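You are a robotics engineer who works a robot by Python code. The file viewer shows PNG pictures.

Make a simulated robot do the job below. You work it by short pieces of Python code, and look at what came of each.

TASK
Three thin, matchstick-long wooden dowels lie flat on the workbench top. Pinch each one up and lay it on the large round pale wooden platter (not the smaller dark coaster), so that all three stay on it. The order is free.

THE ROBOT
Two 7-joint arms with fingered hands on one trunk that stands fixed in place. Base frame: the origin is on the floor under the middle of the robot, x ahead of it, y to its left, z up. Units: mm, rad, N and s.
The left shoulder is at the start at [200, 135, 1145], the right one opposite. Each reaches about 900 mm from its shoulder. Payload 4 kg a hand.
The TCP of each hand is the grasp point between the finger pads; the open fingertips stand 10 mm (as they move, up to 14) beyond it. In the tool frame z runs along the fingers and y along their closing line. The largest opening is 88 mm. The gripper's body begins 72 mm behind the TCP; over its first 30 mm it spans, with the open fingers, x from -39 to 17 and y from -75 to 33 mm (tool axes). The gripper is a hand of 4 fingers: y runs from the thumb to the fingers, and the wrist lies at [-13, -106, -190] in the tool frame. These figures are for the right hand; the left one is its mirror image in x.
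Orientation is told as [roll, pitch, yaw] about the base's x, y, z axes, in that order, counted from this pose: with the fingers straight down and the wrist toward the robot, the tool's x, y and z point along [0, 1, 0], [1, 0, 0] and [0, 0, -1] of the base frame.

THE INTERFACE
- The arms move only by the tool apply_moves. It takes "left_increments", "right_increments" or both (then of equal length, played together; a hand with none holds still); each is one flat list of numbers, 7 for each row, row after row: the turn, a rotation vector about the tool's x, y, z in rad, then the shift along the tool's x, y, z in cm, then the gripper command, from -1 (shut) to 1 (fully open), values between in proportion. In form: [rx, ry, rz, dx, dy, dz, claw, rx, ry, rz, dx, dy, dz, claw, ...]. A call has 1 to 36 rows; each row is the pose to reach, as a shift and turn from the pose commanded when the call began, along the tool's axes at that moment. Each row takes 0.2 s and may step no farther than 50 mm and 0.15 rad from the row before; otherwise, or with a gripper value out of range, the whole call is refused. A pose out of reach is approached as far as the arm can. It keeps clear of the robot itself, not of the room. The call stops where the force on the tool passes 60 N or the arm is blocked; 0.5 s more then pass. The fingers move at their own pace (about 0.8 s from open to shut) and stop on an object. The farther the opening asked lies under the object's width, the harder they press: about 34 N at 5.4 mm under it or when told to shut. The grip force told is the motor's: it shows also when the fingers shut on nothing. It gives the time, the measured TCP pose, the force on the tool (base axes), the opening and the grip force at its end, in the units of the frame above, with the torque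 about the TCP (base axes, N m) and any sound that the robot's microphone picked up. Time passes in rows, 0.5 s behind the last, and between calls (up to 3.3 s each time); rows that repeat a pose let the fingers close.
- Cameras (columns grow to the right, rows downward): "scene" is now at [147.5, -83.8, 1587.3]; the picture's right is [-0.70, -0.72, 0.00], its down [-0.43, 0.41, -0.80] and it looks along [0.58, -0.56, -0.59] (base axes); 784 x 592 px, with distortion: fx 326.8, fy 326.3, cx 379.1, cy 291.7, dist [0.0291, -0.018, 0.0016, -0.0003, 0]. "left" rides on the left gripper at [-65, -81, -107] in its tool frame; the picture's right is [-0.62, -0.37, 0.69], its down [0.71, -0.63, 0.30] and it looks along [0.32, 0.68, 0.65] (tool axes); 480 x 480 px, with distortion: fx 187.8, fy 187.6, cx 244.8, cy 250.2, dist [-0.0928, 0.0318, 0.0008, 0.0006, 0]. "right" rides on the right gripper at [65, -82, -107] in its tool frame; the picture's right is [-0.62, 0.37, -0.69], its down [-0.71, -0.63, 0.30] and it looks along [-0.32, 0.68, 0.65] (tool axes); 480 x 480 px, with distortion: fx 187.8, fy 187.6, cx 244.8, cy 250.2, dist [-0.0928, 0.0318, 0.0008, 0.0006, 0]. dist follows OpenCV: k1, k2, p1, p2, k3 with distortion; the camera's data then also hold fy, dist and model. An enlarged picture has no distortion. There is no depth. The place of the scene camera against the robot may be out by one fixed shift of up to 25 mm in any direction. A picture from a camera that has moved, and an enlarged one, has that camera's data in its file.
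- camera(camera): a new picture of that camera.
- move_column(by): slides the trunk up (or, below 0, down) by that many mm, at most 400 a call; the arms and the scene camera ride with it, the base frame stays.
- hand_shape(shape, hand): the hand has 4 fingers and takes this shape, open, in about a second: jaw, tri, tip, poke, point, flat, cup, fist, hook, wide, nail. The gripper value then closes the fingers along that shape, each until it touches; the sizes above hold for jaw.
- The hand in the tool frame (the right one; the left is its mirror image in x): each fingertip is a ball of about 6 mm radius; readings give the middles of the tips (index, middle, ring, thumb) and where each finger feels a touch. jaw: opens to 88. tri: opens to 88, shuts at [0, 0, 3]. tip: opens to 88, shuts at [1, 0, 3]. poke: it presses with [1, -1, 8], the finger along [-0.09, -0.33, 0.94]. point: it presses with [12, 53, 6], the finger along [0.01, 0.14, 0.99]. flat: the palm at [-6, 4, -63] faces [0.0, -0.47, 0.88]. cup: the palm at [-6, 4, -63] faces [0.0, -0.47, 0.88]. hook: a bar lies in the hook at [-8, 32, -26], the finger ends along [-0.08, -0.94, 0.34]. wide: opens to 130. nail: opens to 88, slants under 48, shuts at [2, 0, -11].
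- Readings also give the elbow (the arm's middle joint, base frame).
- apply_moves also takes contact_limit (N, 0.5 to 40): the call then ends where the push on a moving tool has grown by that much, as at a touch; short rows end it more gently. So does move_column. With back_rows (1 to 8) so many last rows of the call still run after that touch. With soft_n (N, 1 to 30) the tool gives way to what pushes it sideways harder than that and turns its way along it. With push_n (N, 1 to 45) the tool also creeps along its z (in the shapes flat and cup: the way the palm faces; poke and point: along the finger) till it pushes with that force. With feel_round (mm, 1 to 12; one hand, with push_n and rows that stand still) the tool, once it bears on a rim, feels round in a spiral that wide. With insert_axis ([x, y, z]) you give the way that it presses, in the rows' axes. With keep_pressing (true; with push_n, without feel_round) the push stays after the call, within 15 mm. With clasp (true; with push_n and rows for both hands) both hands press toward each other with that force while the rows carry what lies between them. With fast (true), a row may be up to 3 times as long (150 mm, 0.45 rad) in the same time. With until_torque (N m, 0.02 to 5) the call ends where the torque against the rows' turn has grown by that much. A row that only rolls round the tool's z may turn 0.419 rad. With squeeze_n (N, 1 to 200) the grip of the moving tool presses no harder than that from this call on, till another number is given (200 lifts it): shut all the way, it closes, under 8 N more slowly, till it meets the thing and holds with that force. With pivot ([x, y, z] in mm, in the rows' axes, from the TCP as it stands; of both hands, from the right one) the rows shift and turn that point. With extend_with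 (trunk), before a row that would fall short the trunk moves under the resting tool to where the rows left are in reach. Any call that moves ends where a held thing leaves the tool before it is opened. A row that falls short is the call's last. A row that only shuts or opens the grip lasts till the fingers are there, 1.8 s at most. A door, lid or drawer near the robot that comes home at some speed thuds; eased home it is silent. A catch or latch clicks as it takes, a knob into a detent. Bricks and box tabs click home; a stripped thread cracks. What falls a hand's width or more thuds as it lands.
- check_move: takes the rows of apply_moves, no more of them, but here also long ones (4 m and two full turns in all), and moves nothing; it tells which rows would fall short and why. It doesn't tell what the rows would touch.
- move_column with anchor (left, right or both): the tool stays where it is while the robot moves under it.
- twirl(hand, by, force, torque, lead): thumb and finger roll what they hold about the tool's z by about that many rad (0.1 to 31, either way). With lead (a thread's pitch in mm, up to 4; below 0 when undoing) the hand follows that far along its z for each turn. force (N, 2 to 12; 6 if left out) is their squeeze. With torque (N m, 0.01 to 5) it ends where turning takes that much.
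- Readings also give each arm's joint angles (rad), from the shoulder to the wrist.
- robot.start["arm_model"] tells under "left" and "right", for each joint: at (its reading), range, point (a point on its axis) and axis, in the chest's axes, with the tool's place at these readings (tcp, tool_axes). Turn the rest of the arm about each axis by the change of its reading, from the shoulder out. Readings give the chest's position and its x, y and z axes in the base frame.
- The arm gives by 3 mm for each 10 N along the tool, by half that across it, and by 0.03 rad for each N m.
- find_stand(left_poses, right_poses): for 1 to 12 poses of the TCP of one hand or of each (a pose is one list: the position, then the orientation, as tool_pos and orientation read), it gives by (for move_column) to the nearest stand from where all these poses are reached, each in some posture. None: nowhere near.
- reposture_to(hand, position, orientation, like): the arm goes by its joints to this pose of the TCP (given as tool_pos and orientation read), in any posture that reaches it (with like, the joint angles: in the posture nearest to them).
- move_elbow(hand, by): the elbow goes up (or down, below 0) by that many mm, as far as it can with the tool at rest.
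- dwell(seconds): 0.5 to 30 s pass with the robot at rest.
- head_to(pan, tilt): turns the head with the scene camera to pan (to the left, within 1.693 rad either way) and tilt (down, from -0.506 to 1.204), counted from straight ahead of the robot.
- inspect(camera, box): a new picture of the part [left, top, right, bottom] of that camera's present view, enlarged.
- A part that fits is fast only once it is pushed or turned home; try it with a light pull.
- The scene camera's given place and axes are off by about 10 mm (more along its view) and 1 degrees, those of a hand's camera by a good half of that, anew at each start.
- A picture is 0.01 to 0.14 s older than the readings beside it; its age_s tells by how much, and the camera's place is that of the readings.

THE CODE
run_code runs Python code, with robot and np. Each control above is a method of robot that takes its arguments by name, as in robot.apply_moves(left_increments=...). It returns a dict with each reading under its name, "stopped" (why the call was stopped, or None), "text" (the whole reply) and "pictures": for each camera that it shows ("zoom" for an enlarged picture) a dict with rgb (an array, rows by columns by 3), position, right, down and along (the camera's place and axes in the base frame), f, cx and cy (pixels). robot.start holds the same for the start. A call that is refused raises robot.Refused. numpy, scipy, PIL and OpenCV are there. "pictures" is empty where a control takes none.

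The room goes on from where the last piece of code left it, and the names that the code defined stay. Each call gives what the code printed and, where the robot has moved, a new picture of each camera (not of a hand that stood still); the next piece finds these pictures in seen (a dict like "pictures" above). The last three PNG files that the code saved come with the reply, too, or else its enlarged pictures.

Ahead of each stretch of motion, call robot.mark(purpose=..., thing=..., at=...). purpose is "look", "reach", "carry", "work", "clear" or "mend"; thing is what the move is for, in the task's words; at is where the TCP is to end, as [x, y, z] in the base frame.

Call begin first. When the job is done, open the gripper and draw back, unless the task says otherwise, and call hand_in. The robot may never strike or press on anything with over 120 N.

Request:
begin()

```text
The code runs in /workdir/runs/start0.
time_s: 0.0
left_tool_pos: [638.1, -18.6, 1137.3]
left_orientation: [0.0, 0.002, 0.001]
left_wrist_force: [-1.3, 0.3, 0.1]
left_moment: [-0.04, 0.01, 0.0]
left_gripper_width: 87.6
left_finger_force: 0.0
left_shape: jaw
left_fingertips: [[-5.0, 49.0, 2.1], [8.5, 49.7, 3.6], [23.3, 50.3, -0.7], [0.0, -50.3, 1.2]]
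left_joint angles: [-0.415, 0.138, -0.012, 2.101, -0.689, 0.379, 0.983]
left_elbow: [280.9, 100.5, 1496.9]
right_tool_pos: [321.6, -458.4, 1081.2]
right_orientation: [-0.001, 0.002, 0.0]
right_wrist_force: [-0.5, 0.2, 0.4]
right_moment: [-0.01, 0.01, 0.05]
right_gripper_width: 87.9
right_finger_force: 0.0
right_shape: jaw
right_fingertips: [[4.2, 48.3, 2.6], [-8.7, 49.6, 2.9], [-22.7, 50.5, -0.6], [0.3, -50.3, 1.8]]
right_joint angles: [1.677, 0.188, 0.159, 2.26, 0.857, 0.869, -2.149]
right_elbow: [194.8, -238.0, 1491.8]
trunk travel left (down, up): [-600.0, 170.0]
chest position: [200.9, -1.4, 1144.8]
chest axes: [[1.0, 0.0002, -0.0011], [-0.0002, 1.0, 0.0004], [0.0011, -0.0004, 1.0]]
head pan, tilt: [-0.77, 0.635]
at 0 s; pictures: scene, right, left
```

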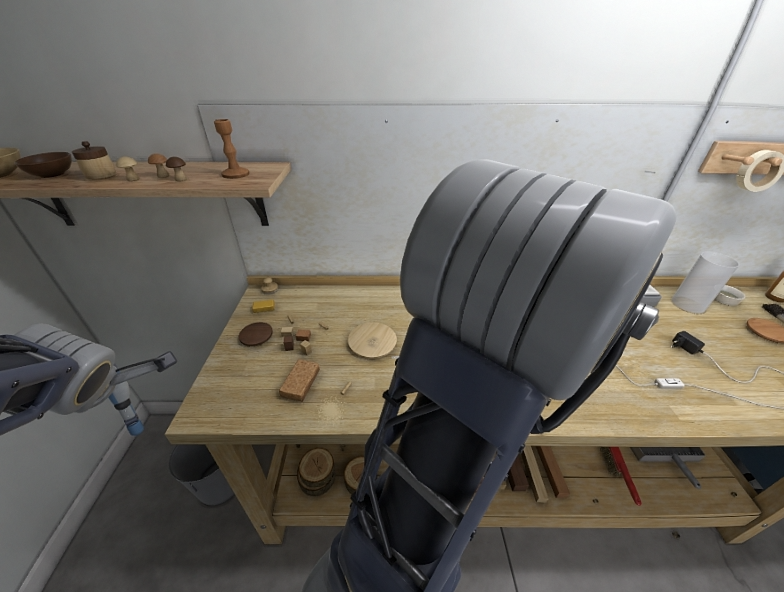

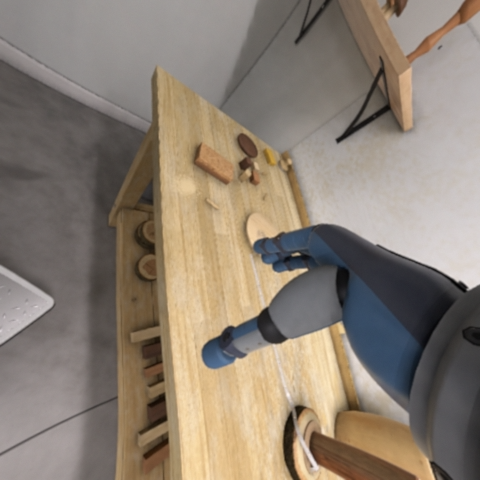

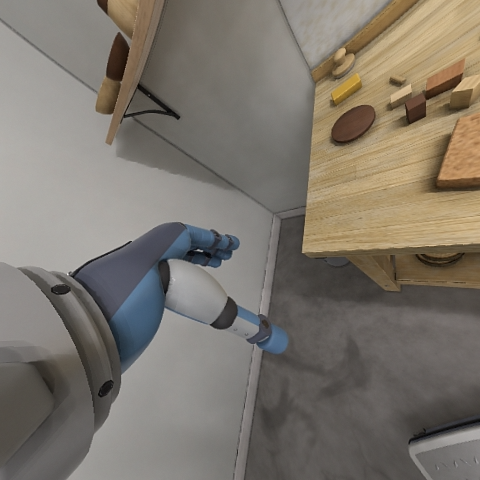

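```python
print(robot.start.keys())
for k,v in robot.start['pictures'].items():
    print(k,{a:(b if a!='rgb' else b.shape) for a,b in v.items()})
print(robot.start['arm_model'])
z1=robot.inspect(camera='scene',box=[220,270,420,420])
print({a:(b if a!='rgb' else b.shape) for a,b in z1['pictures']['zoom'].items()})
z2=robot.inspect(camera='right',box=[170,120,310,260])
z3=robot.inspect(camera='left',box=[320,20,480,180])
```

```text
dict_keys(['stopped', 'text', 'time_s', 'left_tool_pos', 'left_orientation', 'left_wrist_force', 'left_moment', 'left_gripper_width', 'left_finger_force', 'left_shape', 'left_fingertips', 'left_joint angles', 'left_elbow', 'right_tool_pos', 'right_orientation', 'right_wrist_force', 'right_moment', 'right_gripper_width', 'right_finger_force', 'right_shape', 'right_fingertips', 'right_joint angles', 'right_elbow', 'trunk travel left (down, up)', 'chest position', 'chest axes', 'head pan, tilt', 'pictures', 'arm_model'])
scene {'position': array([ 147.5,  -83.8, 1587.3]), 'right': array([-6.961e-01, -7.179e-01,  5.000e-04]), 'down': array([-0.4272,  0.4138, -0.8039]), 'along': array([ 0.5769, -0.5598, -0.5947]), 'f': 326.8, 'cx': 379.1, 'cy': 291.7, 'fy': 326.3, 'dist': array([ 0.0291, -0.018 ,  0.0016, -0.0003,  0.    ]), 'model': 'radial', 'age_s': 0.031, 'rgb': (592, 784, 3)}
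right {'position': array([ 238. , -393.6, 1189.8]), 'right': array([ 0.3689, -0.6194,  0.693 ]), 'down': array([-0.6294, -0.7151, -0.304 ]), 'along': array([ 0.6839, -0.324 , -0.6537]), 'f': 187.8, 'cx': 244.8, 'cy': 250.2, 'fy': 187.6, 'dist': array([-0.0928,  0.0318,  0.0008,  0.0006,  0.    ]), 'model': 'radial', 'age_s': 0.041, 'rgb': (480, 480, 3)}
left {'position': array([ 556.5,  -85.7, 1245. ]), 'right': array([-0.3679, -0.6203, -0.6927]), 'down': array([-0.6314,  0.7135, -0.3036]), 'along': array([ 0.6826,  0.3256, -0.6541]), 'f': 187.8, 'cx': 244.8, 'cy': 250.2, 'fy': 187.6, 'dist': array([-0.0928,  0.0318,  0.0008,  0.0006,  0.    ]), 'model': 'radial', 'age_s': 0.039, 'rgb': (480, 480, 3)}
{'left': {'at': [-0.41469, 0.13718, -0.01187, 2.10068, -0.68853, 0.37839, 0.9821], 'range': [[-2.16421, 2.16421], [-1.46608, 2.05949], [-2.56563, 2.56563], [0.03491, 2.56563], [-2.86234, 2.86234], [-2.00713, 2.00713], [-3.00197, 3.00197]], 'point': [[-1.1, 135.4, -149.6], [-1.2, 135.4, 0.4], [12.2, 129.5, 107.6], [77.3, 101.3, 352.5], [172.3, 60.9, 318.4], [329.6, -5.9, 184.1], [371.8, -6.0, 128.3]], 'axis': [[-0.0011, 0.0004, 1.0], [0.4029, 0.9152, 0.0001], [-0.1242, 0.0548, -0.9907], [0.3921, 0.9199, 0.0017], [-0.7238, 0.3074, 0.6178], [0.6636, 0.5556, 0.501], [-0.6026, 0.0002, 0.798]], 'slides': [False, False, False, False, False, False, False], 'tcp': [435.7, -18.6, -5.6], 'tool_axes': [[-0.0002, 1.0, -0.0004], [1.0, 0.0002, 0.001], [0.001, -0.0004, -1.0]]}, 'right': {'at': [1.67656, 0.1878, 0.1597, 2.26003, 0.85713, 0.86848, -2.14937], 'range': [[-2.16421, 2.16421], [-1.46608, 2.05949], [-2.56563, 2.56563], [0.03491, 2.56563], [-2.86234, 2.86234], [-2.00713, 2.00713], [-3.00197, 3.00197]], 'point': [[-1.1, -134.6, -149.5], [-1.2, -134.6, 0.5], [-3.5, -154.6, 106.8], [-6.6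, -237.7, 347.8], [-0.1, -331.5, 293.1], [12.1, -470.5, 126.5], [54.3, -470.5, 70.6]], 'axis': [[0.0011, -0.0004, -1.0], [0.9944, -0.1056, 0.0011], [-0.0208, -0.1853, 0.9825], [0.9982, 0.0511, 0.0307], [0.0563, -0.6395, -0.7668], [0.6683, -0.5465, 0.5048], [0.6026, -0.0002, -0.798]], 'slides': [False, False, False, False, False, False, False], 'tcp': [118.2, -457.9, -63.2], 'tool_axes': [[-0.0002, 1.0, -0.0004], [1.0, 0.0002, 0.001], [0.001, -0.0004, -1.0]]}}
{'position': array([ 147.5,  -83.8, 1587.3]), 'right': array([-6.961e-01, -7.179e-01,  5.000e-04]), 'down': array([-0.4272,  0.4138, -0.8039]), 'along': array([ 0.5769, -0.5598, -0.5947]), 'f': 1287.1, 'cx': 622.8, 'cy': 86.9, 'age_s': 0.031, 'rgb': (591, 784, 3)}
at 0 s; pictures: 002_zoom.png, 003_zoom.png, 004_zoom.png
```

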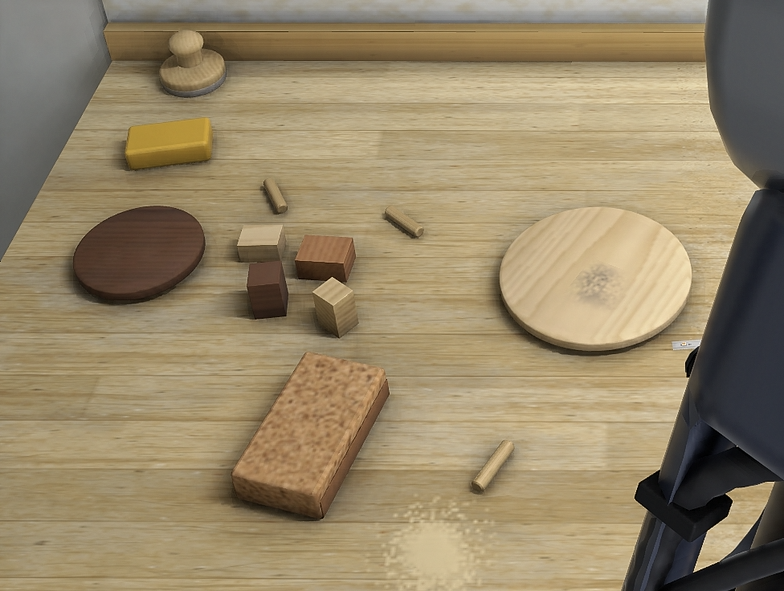

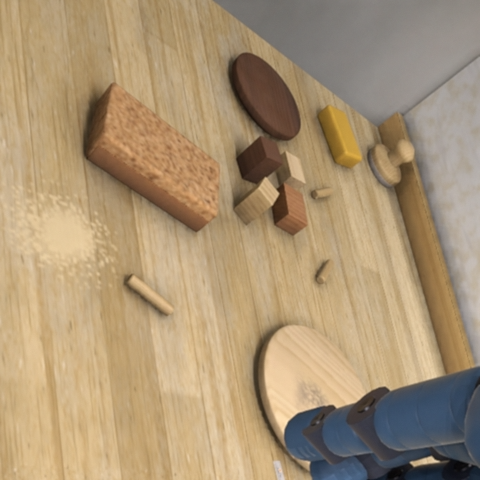

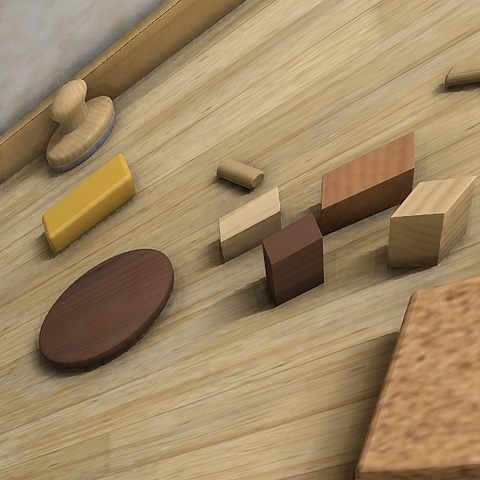

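```python
import cv2
from PIL import Image, ImageDraw
def ray(p,u,v):
    if 'dist' in p and p['dist'] is not None:
        K=np.array([[p['f'],0,p['cx']],[0,p.get('fy',p['f']),p['cy']],[0,0,1]])
        x,y=cv2.undistortPointsIter(np.array([[[u,v]]],float),K,np.array(p['dist'],float),None,None,(3,100,1e-10))[0,0]
    else:
        x=(u-p['cx'])/p['f'];y=(v-p['cy'])/p['f']
    d=np.array(p['along'])+x*np.array(p['right'])+y*np.array(p['down'])
    return np.array(p['position'],float),d/np.linalg.norm(d)
def onz(p,u,v,z):
    o,d=ray(p,u,v); return o+d*(z-o[2])/d[2]
def tri(rs):
    A=np.zeros((3,3));b=np.zeros(3)
    for o,d in rs:
        M=np.eye(3)-np.outer(d,d);A+=M;b+=M@o
    X=np.linalg.solve(A,b)
    return X,[round(float(np.linalg.norm(np.cross(X-o,d))),1) for o,d in rs]
def proj(p,X):
    X=np.array(X,float)-p['position']
    c=np.array([X@p['right'],X@p['down'],X@p['along']])
    if 'dist' in p:
        K=np.array([[p['f'],0,p['cx']],[0,p.get('fy',p['f']),p['cy']],[0,0,1]])
        return cv2.projectPoints(c[None],np.zeros(3),np.zeros(3),K,np.array(p['dist'],float))[0][0,0]
    return np.array([p['cx']+p['f']*c[0]/c[2],p['cy']+p['f']*c[1]/c[2]])
Z1=z1['pictures']['zoom'];Z2=z2['pictures']['zoom'];Z3=z3['pictures']['zoom']
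pts={'A near':[(Z1,478,488),(Z2,129,280)],'A far':[(Z1,508,444),(Z2,170,310)],
'B near':[(Z1,419,232),(Z2,321,280)],'B far':[(Z1,388,211),(Z2,328,262),(Z3,450,76)],
'C near':[(Z1,282,208),(Z2,314,195),(Z3,257,180)],'C far':[(Z1,267,182),(Z2,330,191),(Z3,222,167)],
'cork':[(Z1,306,352),(Z3,414,293),(Z2,219,164)],
'coaster':[(Z1,139,250),(Z2,267,95),(Z3,106,305)],
'knob':[(Z1,186,42),(Z2,404,151),(Z3,70,97)]}
for k,v in pts.items():
    X,e=tri([ray(*a) for a in v]);print(k,X.round(1),e)
a=robot.inspect(camera='scene',box=[275,300,345,353])['pictures']['zoom']
b=robot.inspect(camera='scene',box=[312,362,382,415])['pictures']['zoom']
c=robot.inspect(camera='scene',box=[335,305,425,373])['pictures']['zoom']
```

```text
A near [ 605.1 -391.2  850. ] [2.5, 2.5]
A far [ 618.1 -429.   851.1] [2.4, 2.4]
B near [ 836.4 -518.3  853. ] [5.8, 5.8]
B far [ 870.1 -512.7  855.6] [4.9, 5.1, 1.5]
C near [ 937.5 -450.9  854.8] [5.1, 5.6, 1.6]
C far [ 975.6 -460.9  855.8] [6.5, 6.8, 1.6]
cork [ 764.3 -364.4  878.9] [2.9, 2.3, 4.9]
coaster [ 961.2 -335.7  866.2] [5.7, 4.8, 2.1]
knob [1161.8 -496.   895.8] [7.8, 6.4, 1.8]
at 0 s; pictures: 005_zoom.png, 006_zoom.png, 007_zoom.png
```

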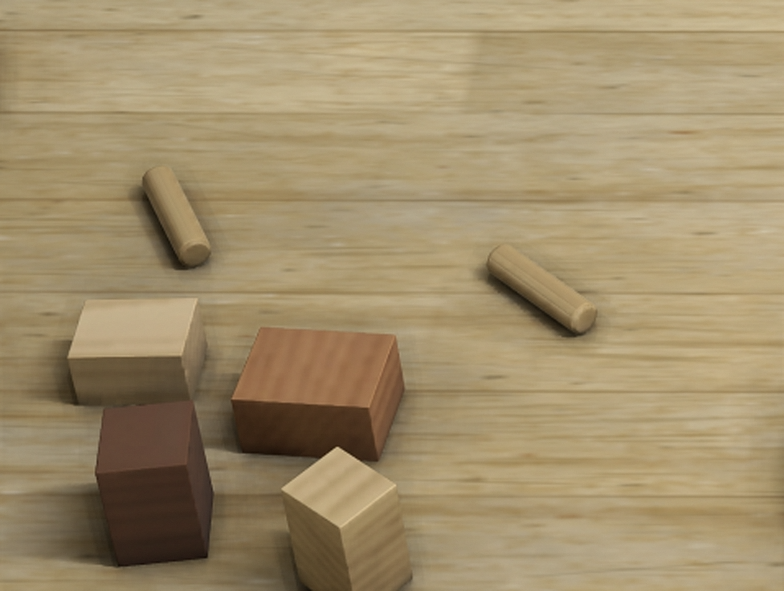

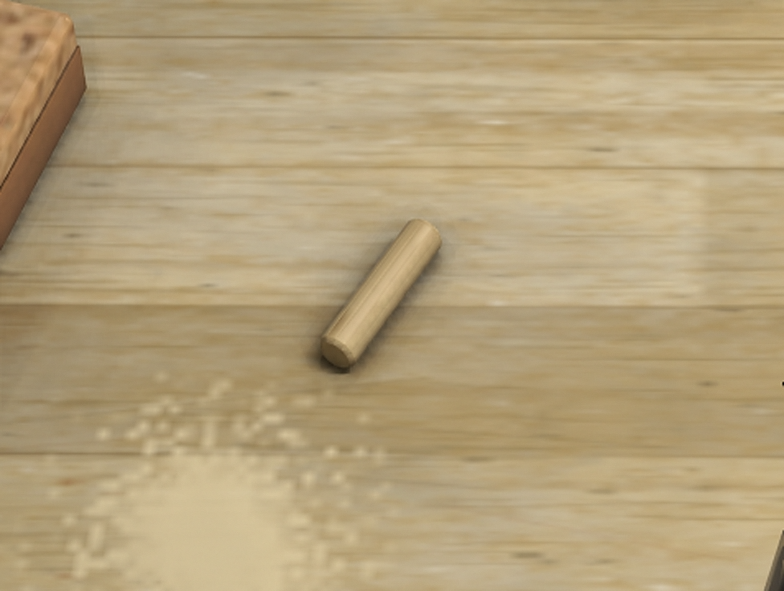

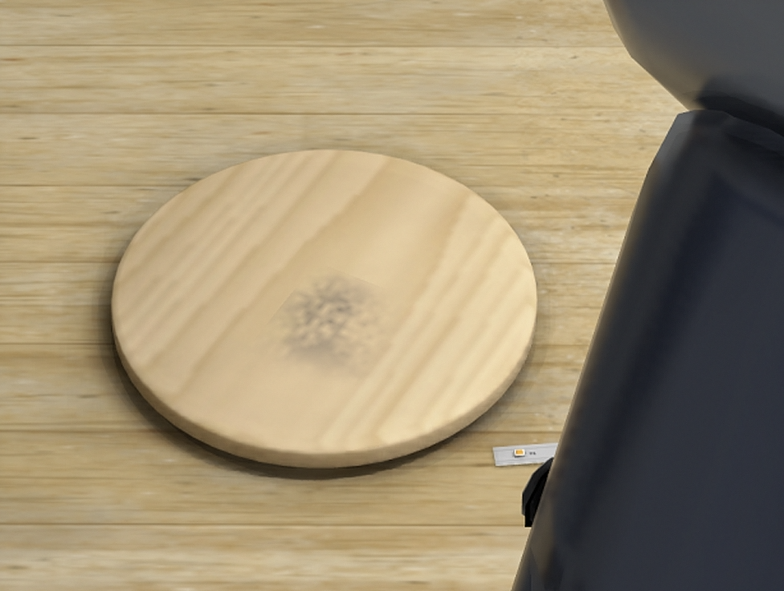

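```python
Sa,Sb,Sc=a,b,c
S0=robot.start['pictures']['scene'];R0=robot.start['pictures']['right'];L0=robot.start['pictures']['left']
zt=848
for n,(u,v) in {'fl':(166,434),'bl':(248,287),'fr':(783,437),'mug':(695,305),'plug':(688,345),'sw':(670,384)}.items():
    print(n,onz(S0,u,v,zt).round())
for n,(u,v) in {'fl':(157,67),'front':(170,470),'lampbase':(303,445),'led':(265,300),'bl':(283,166)}.items():
    print('R',n,onz(R0,u,v,zt).round())
P=np.array([onz(Sc,u,v,zt+15) for u,v in [(112,300),(325,150),(537,300),(325,455),(180,193),(470,190),(160,395),(490,398)]])
def circ(P):
    A=np.c_[2*P[:,0],2*P[:,1],np.ones(len(P))];s=np.linalg.lstsq(A,(P[:,:2]**2).sum(1),rcond=None)[0]
    r=np.sqrt(s[2]+s[0]**2+s[1]**2);return s[:2],r,np.linalg.norm(P[:,:2]-s[:2],axis=1)-r
print(circ(P))
print('shelf',tri([ray(S0,291,164),ray(R0,411,66)]),tri([ray(S0,272,186),ray(R0,397,76)]))
r1=robot.inspect(camera='right',box=[200,240,480,480])['pictures']['zoom']
r2=robot.inspect(camera='right',box=[180,170,240,230])['pictures']['zoom']
r3=robot.inspect(camera='right',box=[225,150,305,230])['pictures']['zoom']
```

```text
fl [809. -21. 848.]
bl [1239. -438.  848.]
fr [ -223. -1068.   848.]
mug [   23. -1538.   848.]
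plug [    2. -1275.   848.]
sw [    8. -1057.   848.]
R fl [818. -24. 848.]
R front [ 171. -639.  848.]
R lampbase [ 286. -987.  848.]
R led [ 526. -695.  848.]
R bl [1207. -508.  848.]
(array([ 687.76237884, -578.97174417]), np.float64(76.16474751772805), array([ 0.33500453,  0.3867319 , -0.53574275,  0.67665639,  0.14026148,
       -0.33669005, -1.15367562,  0.46978602]))
shelf (array([ 897.21456151, -480.94446523, 1338.44715789]), [35.4, 35.4]) (array([ 938.82029599, -463.35686958, 1301.56779447]), [7.3, 7.3])
at 0 s; pictures: 008_zoom.png, 009_zoom.png, 010_zoom.png
```

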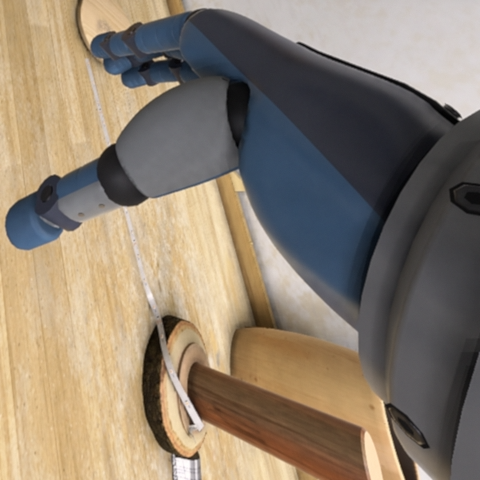

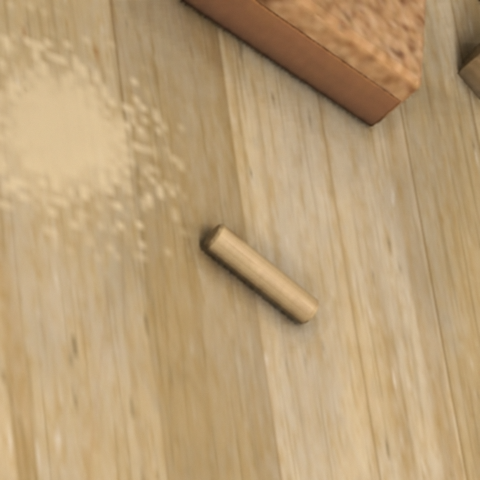

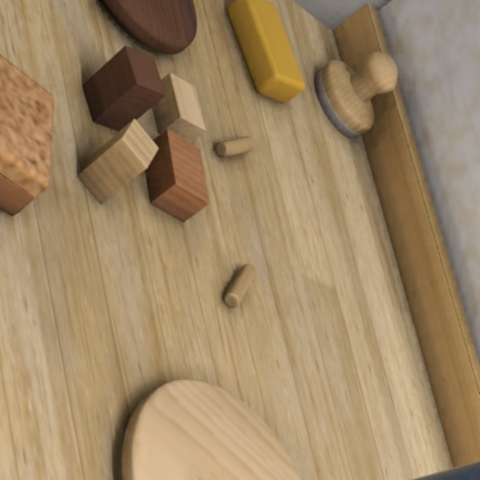

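```python
def fs(hand,pose):
    try:
        r=robot.find_stand(**{hand+'_poses':pose})
        return r['text']
    except robot.Refused as e: return 'REF '+str(e)
for n,p,ys in [('A',[611,-410,852],[19,-161]),('B',[853,-515,852],[-81,99,-50,-30]),('C',[957,-456,852],[75,-105,-80,-23,45])]:
    for y in ys:
        for h in ['right','left']:
            print(n,y,h,fs(h,[p+[0,0,float(np.radians(y))]]))
```

```text
A 19 right by: 0.0
A 19 left by: -100.0
A -161 right by: -100.0
A -161 left by: None
B -81 right by: None
B -81 left by: None
B 99 right by: None
B 99 left by: None
B -50 right by: None
B -50 left by: None
B -30 right by: -100.0
B -30 left by: None
C 75 right by: None
C 75 left by: None
C -105 right by: None
C -105 left by: None
C -80 right by: None
C -80 left by: None
C -23 right by: None
C -23 left by: None
C 45 right by: None
C 45 left by: None
at 0 s; pictures: scene
```

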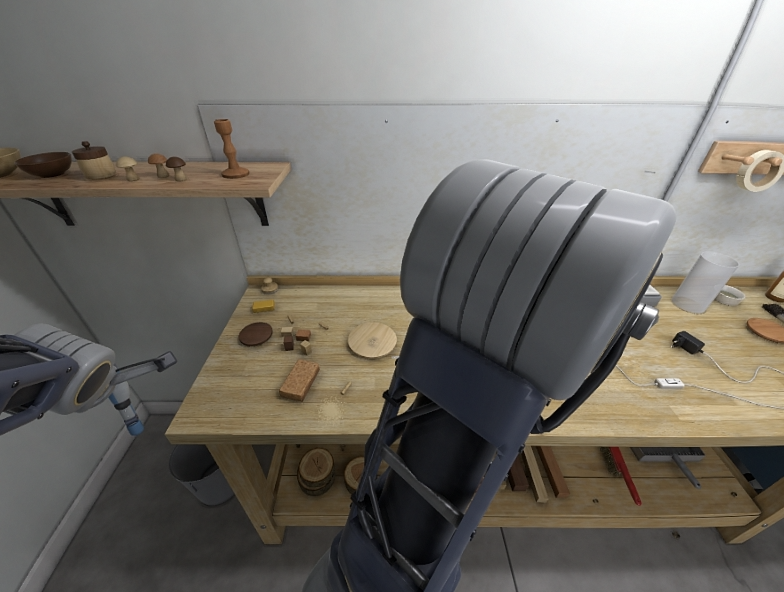

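```python
robot.mark(purpose='reach',thing='near dowel',at=[611,-410,852])
r=robot.hand_shape(shape='nail',hand='right')
print(r['text'])
```

```text
time_s: 0.9
left_tool_pos: [638.5, -19.6, 1137.5]
left_orientation: [0.0, 0.002, 0.001]
left_wrist_force: [-0.4, 0.4, -0.4]
left_moment: [0.02, -0.01, 0.0]
left_gripper_width: 87.6
left_finger_force: 0.0
left_shape: jaw
left_fingertips: [[-5.0, 49.0, 2.1], [8.5, 49.7, 3.6], [23.3, 50.3, -0.7], [0.0, -50.3, 1.2]]
left_joint angles: [-0.415, 0.138, -0.01, 2.1, -0.688, 0.38, 0.981]
left_elbow: [280.9, 100.5, 1496.9]
right_tool_pos: [321.2, -458.9, 1081.4]
right_orientation: [-0.001, 0.002, 0.0]
right_wrist_force: [-0.2, 0.6, 0.0]
right_moment: [0.0, -0.03, 0.01]
right_gripper_width: 87.9
right_finger_force: 0.1
right_shape: nail
right_fingertips: [[0.7, 48.5, 2.4], [-8.1, -3.0, -36.5], [-21.0, -6.5, -40.3], [0.3, -50.3, 1.8]]
right_joint angles: [1.676, 0.188, 0.159, 2.258, 0.855, 0.869, -2.147]
right_elbow: [194.8, -238.0, 1491.8]
trunk travel left (down, up): [-600.0, 170.0]
chest position: [200.9, -1.4, 1144.8]
chest axes: [[1.0, 0.0, -0.0011], [0.0, 1.0, 0.0004], [0.0011, -0.0004, 1.0]]
head pan, tilt: [-0.77, 0.635]
at 1 s; pictures: scene
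```

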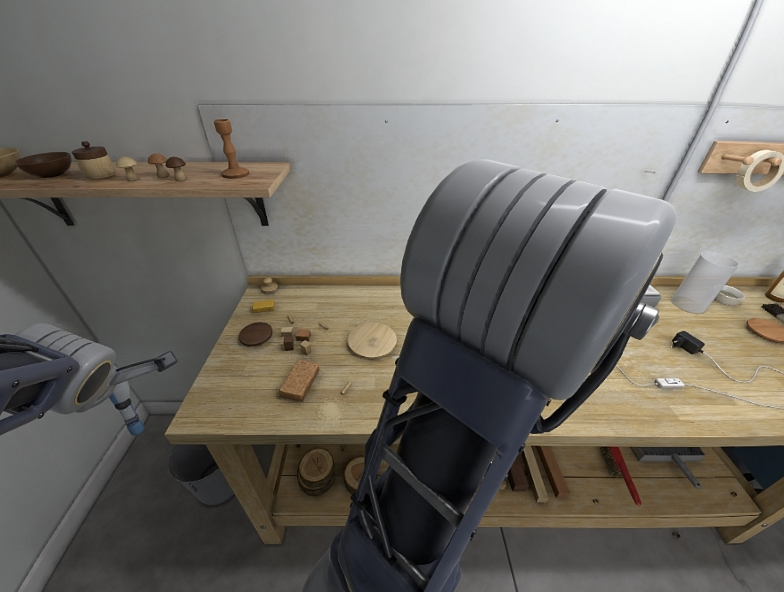

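```python
from scipy.spatial.transform import Rotation as Rot
from scipy.optimize import least_squares, minimize
AM=robot.start['arm_model']['right']
B0=np.array([[0,1,0],[1,0,0],[0,0,-1]],float).T
def Rof(rpy): return Rot.from_euler('xyz',rpy).as_matrix()@B0
def rpyof(R): return Rot.from_matrix(R@B0.T).as_euler('xyz')
def fk(q,chest=np.array([200.9,-1.4,1144.8]),pts=False):
    R=np.eye(3);t=np.zeros(3);PP=[]
    for i in range(7):
        a=np.array(AM['axis'][i]);a=a/np.linalg.norm(a);p=np.array(AM['point'][i])
        Ri=Rot.from_rotvec(a*(q[i]-AM['at'][i])).as_matrix()
        PP.append(R@p+t+chest)
        t=t+R@(p-Ri@p);R=R@Ri
    P=R@np.array(AM['tcp'])+t+chest;T=R@np.array(AM['tool_axes']).T
    return (P,T,np.array(PP)) if pts else (P,T)
print(fk(r['right_joint angles'],pts=True))
q=np.array(r['right_joint angles'])
for e in [0.035,0.1,0.2,0.3,0.4,0.5,0.6]:
    q[3]=e;P,T,PP=fk(q,pts=True);print(e,np.linalg.norm(PP[5]-PP[1]))
R1=robot.camera(camera='right')['pictures']['right']
z=robot.inspect(camera='right',box=[180,180,420,420])
```

```text
(array([ 318.87593656, -459.82769765, 1081.8841929 ]), array([[-1.31805989e-05,  1.00000052e+00, -8.45612034e-05],
       [ 9.99999944e-01,  1.27334456e-05, -5.58394702e-04],
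       [-5.58193321e-04, -8.44883218e-05, -1.00000042e+00]]), array([[ 199.8       , -136.        ,  995.3       ],
       [ 199.70003359, -135.99996359, 1145.30000002],
       [ 197.40902894, -156.02232544, 1251.59598454],
       [ 194.324684  , -239.1732146 , 1492.57863214],
       [ 200.80658775, -333.07349554, 1438.04880396],
       [ 212.97939486, -472.37777646, 1271.70115569],
       [ 255.11872006, -472.39455269, 1215.75540526]]))
0.035 681.2230026847136
0.1 682.8848425721027
0.2 684.0378002092331
0.3 683.4870399124895
0.4 681.2339528854598
0.5 677.2842308502981
0.6 671.6478534947785
at 1 s; pictures: 037_zoom.png
```

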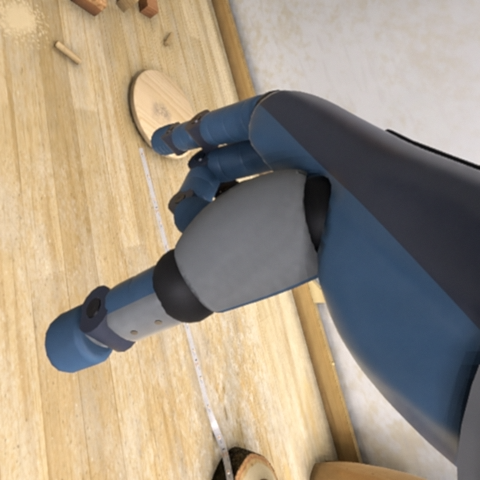

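```python
def ortho(p,x0,x1,y0,y1,z,s=2.0,fn=None):
    xs=np.arange(x1,x0,-1/s);ys=np.arange(y1,y0,-1/s)
    X,Y=np.meshgrid(xs,ys,indexing='ij')
    W=np.stack([X,Y,np.full_like(X,z)],-1).reshape(-1,3)-p['position']
    c=np.stack([W@p['right'],W@p['down'],W@p['along']],-1)
    x=c[:,0]/c[:,2];y=c[:,1]/c[:,2]
    if 'dist' in p:
        k1,k2,p1,p2,k3=p['dist'];r2=x*x+y*y;f=1+k1*r2+k2*r2**2
        x,y=x*f+2*p1*x*y+p2*(r2+2*x*x),y*f+p1*(r2+2*y*y)+2*p2*x*y
    u=(p['cx']+p['f']*x).reshape(X.shape).astype(np.float32);v=(p['cy']+p.get('fy',p['f'])*y).reshape(X.shape).astype(np.float32)
    im=Image.fromarray(cv2.remap(np.ascontiguousarray(p['rgb']),u,v,cv2.INTER_CUBIC));d=ImageDraw.Draw(im)
    st=50 if (x1-x0)>200 else 10
    for x in range(int(np.ceil(x0/st)*st),int(x1),st):
        d.line([(0,(x1-x)*s),(8,(x1-x)*s)],fill='red');d.text((10,(x1-x)*s-5),str(x),fill='red')
        for y in range(int(np.ceil(y0/st)*st),int(y1),st):
            d.ellipse([(y1-y)*s-1,(x1-x)*s-1,(y1-y)*s+1,(x1-x)*s+1],fill='red')
    for y in range(int(np.ceil(y0/st)*st),int(y1),st): d.text(((y1-y)*s-10,2),str(y),fill='red')
    if fn: im.save(fn)
    return im
ortho(Z1,520,1080,-720,-220,850,1.6,'o1.png');ortho(Z2,520,1080,-720,-220,850,1.6,'o2.png')
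def Rg(yaw,pitch,roll):
    # yaw of the closing line; pitch: fingers forward along y; roll about the closing line (+: ring side down)
    return Rof([0,0,np.radians(yaw)])@Rot.from_rotvec([-np.radians(pitch),0,0]).as_matrix()@Rot.from_rotvec([0,np.radians(roll),0]).as_matrix()
print(Rg(0,10,0)[:,2],Rg(-90,0,30)[:,2])
def wd(p,R,tipz=-5):
    w=np.array(p)+R@np.array([-13,-106,-190-tipz]);return np.hypot(w[0]-200,w[1]+136),w[2]
for nm,p,y0 in [('B',[853,-515,856],-81),('C',[957,-456,856],-105)]:
  for mis in [0,15,30,45]:
    for pit in [0,8,15]:
        print(nm,mis,pit,[round(wd(p,Rg(y0+mis,pit,ro))[0]) for ro in [0,10,20,25,30,35,40,45]])
```

```text
[ 0.17364818  0.         -0.98480775] [ 5.00000000e-01  1.11022302e-16 -8.66025404e-01]
B 0 0 [682, 655, 631, 619, 608, 598, 588, 580]
B 0 8 [669, 642, 618, 606, 596, 586, 577, 570]
B 0 15 [659, 632, 608, 597, 587, 577, 569, 562]
B 15 0 [664, 643, 625, 616, 609, 602, 595, 589]
B 15 8 [645, 625, 607, 599, 592, 586, 580, 576]
B 15 15 [630, 610, 593, 585, 579, 574, 569, 566]
B 30 0 [652, 640, 630, 626, 622, 619, 616, 613]
B 30 8 [629, 618, 609, 605, 602, 600, 599, 598]
B 30 15 [611, 600, 592, 589, 587, 586, 586, 586]
B 45 0 [648, 646, 645, 645, 646, 646, 647, 648]
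B 45 8 [624, 622, 623, 624, 625, 627, 630, 632]
B 45 15 [604, 603, 605, 607, 609, 613, 616, 620]
C 0 0 [801, 769, 739, 724, 710, 697, 685, 674]
C 0 8 [801, 769, 739, 724, 710, 697, 685, 674]
C 0 15 [802, 770, 739, 725, 711, 698, 686, 674]
C 15 0 [774, 744, 714, 701, 687, 675, 664, 653]
C 15 8 [768, 737, 708, 694, 681, 669, 658, 648]
C 15 15 [763, 732, 703, 690, 677, 665, 654, 644]
C 30 0 [750, 723, 698, 686, 675, 665, 655, 646]
C 30 8 [737, 710, 686, 674, 663, 653, 645, 637]
C 30 15 [728, 701, 676, 665, 654, 645, 637, 629]
C 45 0 [731, 711, 692, 683, 675, 668, 661, 655]
C 45 8 [713, 692, 674, 666, 659, 652, 646, 641]
C 45 15 [699, 678, 660, 653, 646, 640, 635, 631]
at 1 s; pictures: o1.png, o2.png
```

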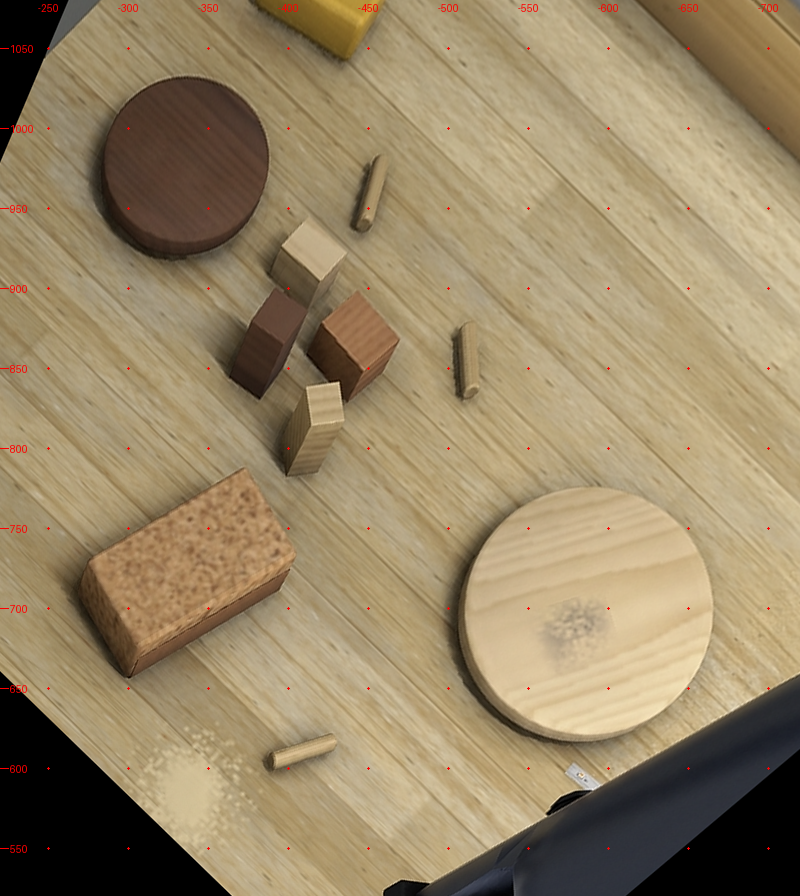

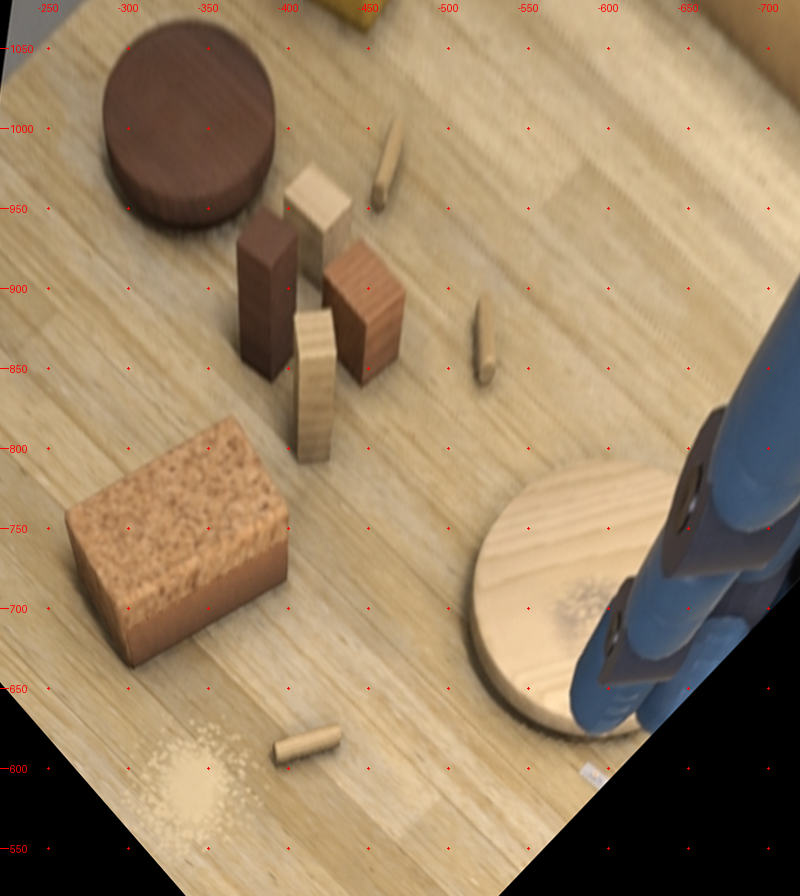

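```python
last={'r':r}
def pose():
    r=last['r'];return np.array(r['right_tool_pos'],float),Rof(r['right_orientation'])
def claw(w): return float(np.clip(2*w/88-1,-1,1))
def rows_from(path):
    P0,R0_=pose();out=[]
    for P,R,c in path:
        out+=list(Rot.from_matrix(R0_.T@R).as_rotvec())+list(R0_.T@(np.array(P)-P0)/10)+[c]
    return [float(x) for x in out]
from scipy.interpolate import PchipInterpolator
def plan(wps,c0,vmax=38,wmax=0.11,n=None,ease=True):
    # wps: list of (P,R,claw); smooth path from the present pose
    P0,R0_=pose();Ps=[P0]+[np.array(w[0],float) for w in wps];Rs=[R0_]+[w[1] for w in wps];cs=[c0]+[w[2] for w in wps]
    rv=[Rot.from_matrix(R0_.T@R).as_rotvec() for R in Rs]
    s=[0]
    for i in range(1,len(Ps)):
        s.append(s[-1]+max(np.linalg.norm(Ps[i]-Ps[i-1])/vmax,Rot.from_matrix(Rs[i-1].T@Rs[i]).magnitude()/wmax,0.3))
    f=PchipInterpolator(s,np.c_[np.array(Ps),np.array(rv),cs])
    if n is None: n=int(np.ceil(s[-1]*1.3))+1
    while True:
        t=np.arange(0,n+1)/n
        if ease:
            tt=np.linspace(0,1,501);v=np.minimum(1,np.minimum(tt/0.2,(1-tt)/0.3)+0.1);cu=np.r_[0,np.cumsum((v[1:]+v[:-1])/2)];t=np.interp(t,tt,cu/cu[-1])
        Y=f(t*s[-1])
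        if np.linalg.norm(np.diff(Y[:,:3],axis=0),axis=1).max()<47 and np.linalg.norm(np.diff(Y[:,3:6],axis=0),axis=1).max()<0.14: break
        n+=1
    return [(y[:3],R0_@Rot.from_rotvec(y[3:6]).as_matrix(),float(np.clip(y[6],-1,1))) for y in Y[1:]]
def show(r):
    print({k:r[k] for k in r if k.startswith('right_') or k in('stopped','time_s','chest position','sound')})
    extra=[l for l in r['text'].split('\n') if not l.startswith(('left_','right_','chest','trunk','head','time_s'))]
    if extra: print(extra)
def go(path,**kw):
    r=robot.apply_moves(right_increments=rows_from(path),**kw);last['r']=r;show(r);return r
def chk(path):
    return robot.check_move(right_increments=rows_from(path))['text']
robot.mark(purpose='reach',thing='near dowel',at=[611,-410,895])
r=robot.move_column(by=-120);last['r']=r;show(r)
RA=Rg(18,0,0)
path=plan([([611,-410,895],RA,claw(22))],1.0)
t=chk(path);print(len(path),t)
```

```text
{'stopped': None, 'time_s': 2.9, 'right_tool_pos': [320.2, -457.7, 959.2], 'right_orientation': [-0.001, 0.002, 0.0], 'right_wrist_force': [0.1, 0.3, 0.5], 'right_moment': [0.0, 0.01, -0.03], 'right_gripper_width': 87.9, 'right_finger_force': 0.1, 'right_shape': 'nail', 'right_fingertips': [[0.7, 48.5, 2.4], [-8.6, -2.9, -39.8], [-20.4, -5.7, -44.6], [0.3, -50.3, 1.8]], 'right_joint angles': [1.674, 0.187, 0.157, 2.26, 0.855, 0.869, -2.147], 'right_elbow': [197.0, -238.4, 1371.7], 'chest position': [200.2, 0.1, 1023.6]}
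12 every row is in reach
right fingertips at the last pose, as now bent (base frame): [[657.0, -395.0, 896.0], [610.0, -419.0, 937.0], [611.0, -432.0, 943.0], [563.0, -426.0, 896.0]]
at 3 s; pictures: scene, right, left
```

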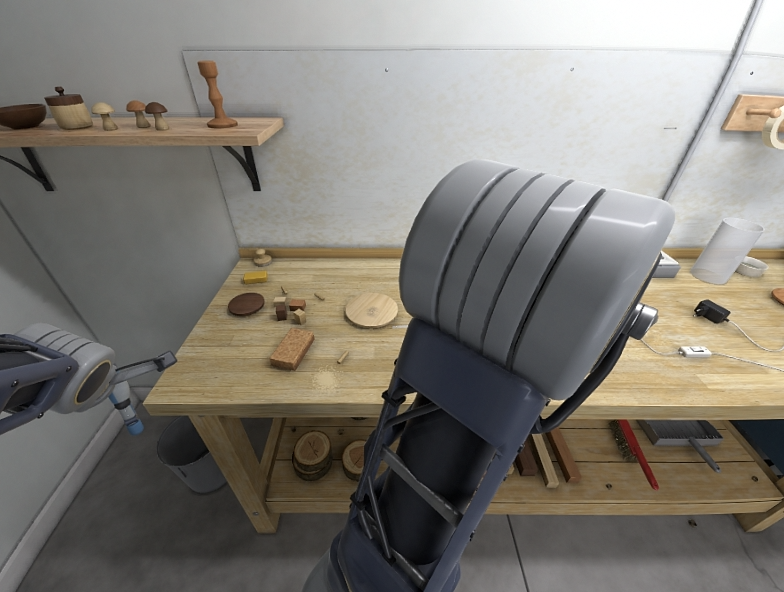

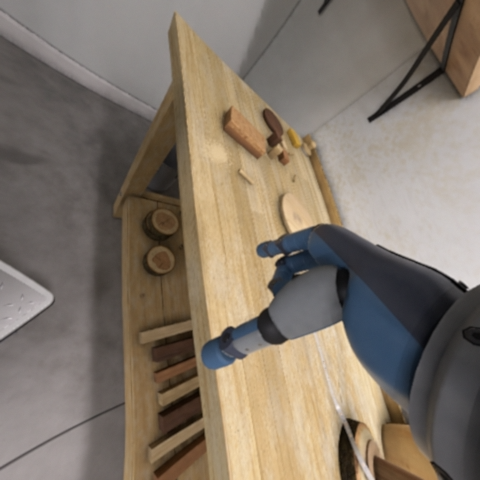

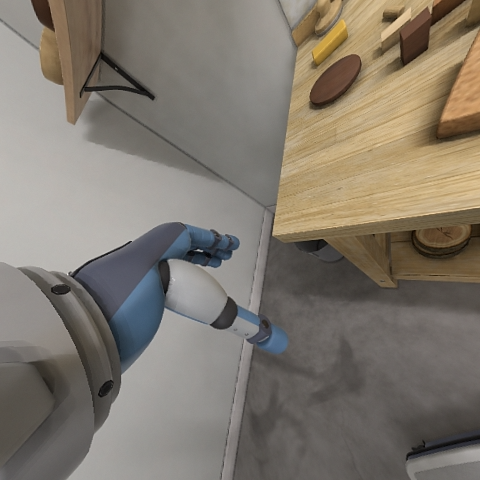

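```python
def zoom(cam,box): return robot.inspect(camera=cam,box=[int(b) for b in box])['pictures']['zoom']
S1=seen['scene'];Rr1=seen['right'];L1=seen['left']
S1z=zoom('scene',[240,260,410,388]);R1z=zoom('right',[220,110,320,210])
r=go(path)
RA1=zoom('right',[170,220,330,380])
```

```text
{'stopped': None, 'time_s': 6.3, 'right_tool_pos': [609.6, -412.1, 897.0], 'right_orientation': [0.002, -0.002, 0.309], 'right_wrist_force': [0.5, -0.9, 1.0], 'right_moment': [0.0, 0.0, -0.03], 'right_gripper_width': 21.8, 'right_finger_force': 0.0, 'right_shape': 'nail', 'right_fingertips': [[2.7, 16.8, -9.9], [-6.6, -3.1, -39.8], [-20.4, -5.7, -44.6], [2.4, -17.0, -10.6]], 'right_joint angles': [1.068, 0.569, 0.344, 1.916, 0.843, 0.534, -1.817], 'right_elbow': [317.8, -327.7, 1310.1], 'chest position': [200.4, 0.1, 1023.6]}
["right joints allow a turn about the tool's z of: [6.283, -2.793]"]
at 6 s; pictures: scene, right, 041_zoom.png, 042_zoom.png, 044_zoom.png
```

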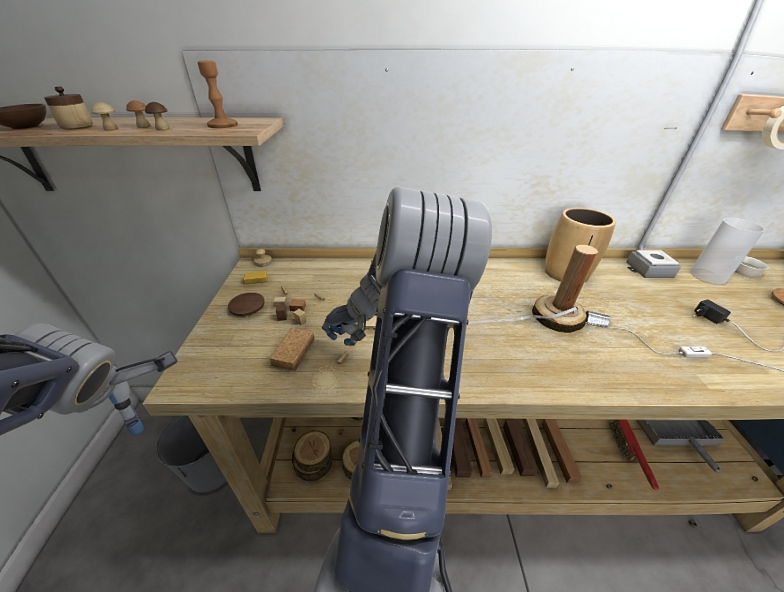

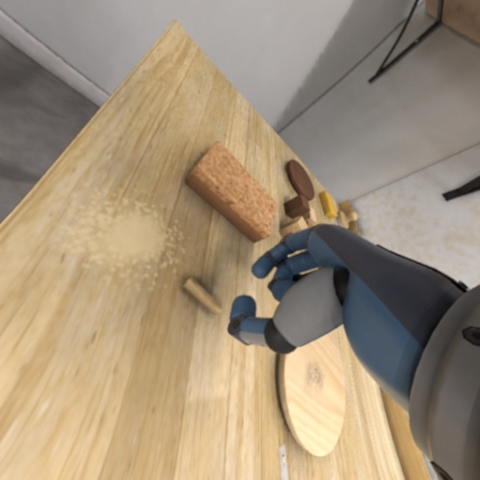

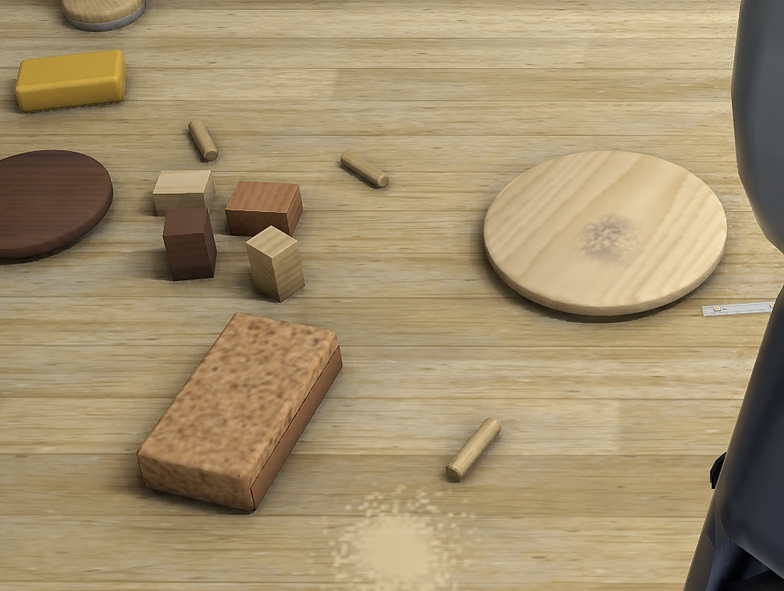

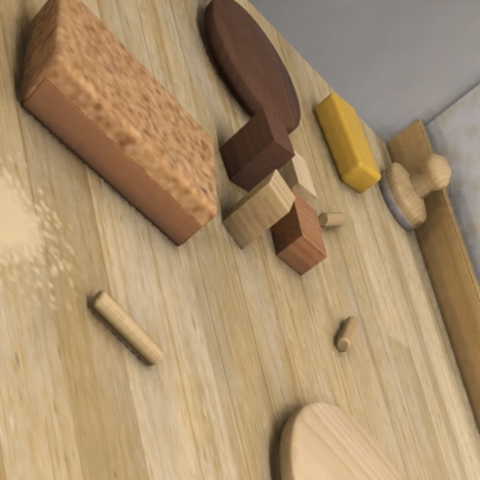

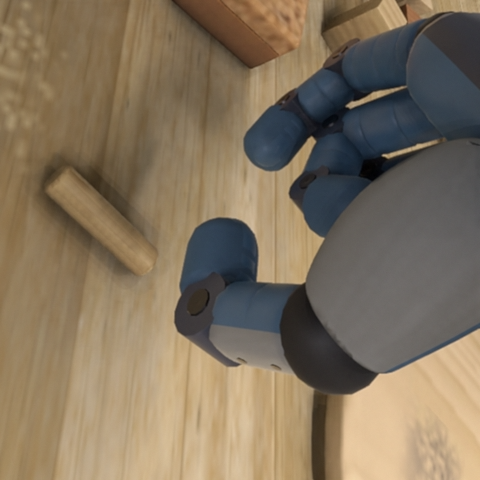

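```python
S2=seen['scene'];Rr2=seen['right'];rA=last['r']
RA2=zoom('right',[170,260,240,330]);RA3=zoom('right',[180,130,340,290]);S2z=zoom('scene',[300,300,390,368])
def save(p,fn,pts=[],sc=1):
    im=Image.fromarray(p['rgb']);im=im.resize((int(im.width*sc),int(im.height*sc)),Image.BICUBIC);d=ImageDraw.Draw(im)
    for X in pts:
        u,v=(proj(p,X)+0.5)*sc-0.5;d.ellipse([u-2,v-2,u+2,v+2],fill='red')
    im.save(fn)
def tipsW(r):
    return np.array(r['right_tool_pos'])+np.array(r['right_fingertips'])@Rof(r['right_orientation']).T
T=tipsW(rA);print(T)
print([proj(RA1,t) for t in T],[proj(S2z,t) for t in T])
save(RA2,'a.png');save(RA3,'b.png',T);save(S2z,'c.png',T)
```

```text
[[ 624.77035281 -404.44379582  906.93896036]
 [ 608.6023264  -419.43015511  936.78044084]
 [ 610.31595534 -433.37925768  941.54762172]
 [ 592.66157252 -415.01011309  907.57075761]]
[array([244.82272191, 131.96391282]), array([333.86154132, 186.92456005]), array([382.4428996 , 231.44699683]), array([199.51195368, 228.61095574])] [array([318.45258505, 338.35306458]), array([390.93175011, 262.26247331]), array([425.58007624, 221.76710121]), array([422.14388985, 377.67335495])]
at 6 s; pictures: a.png, b.png, c.png
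```

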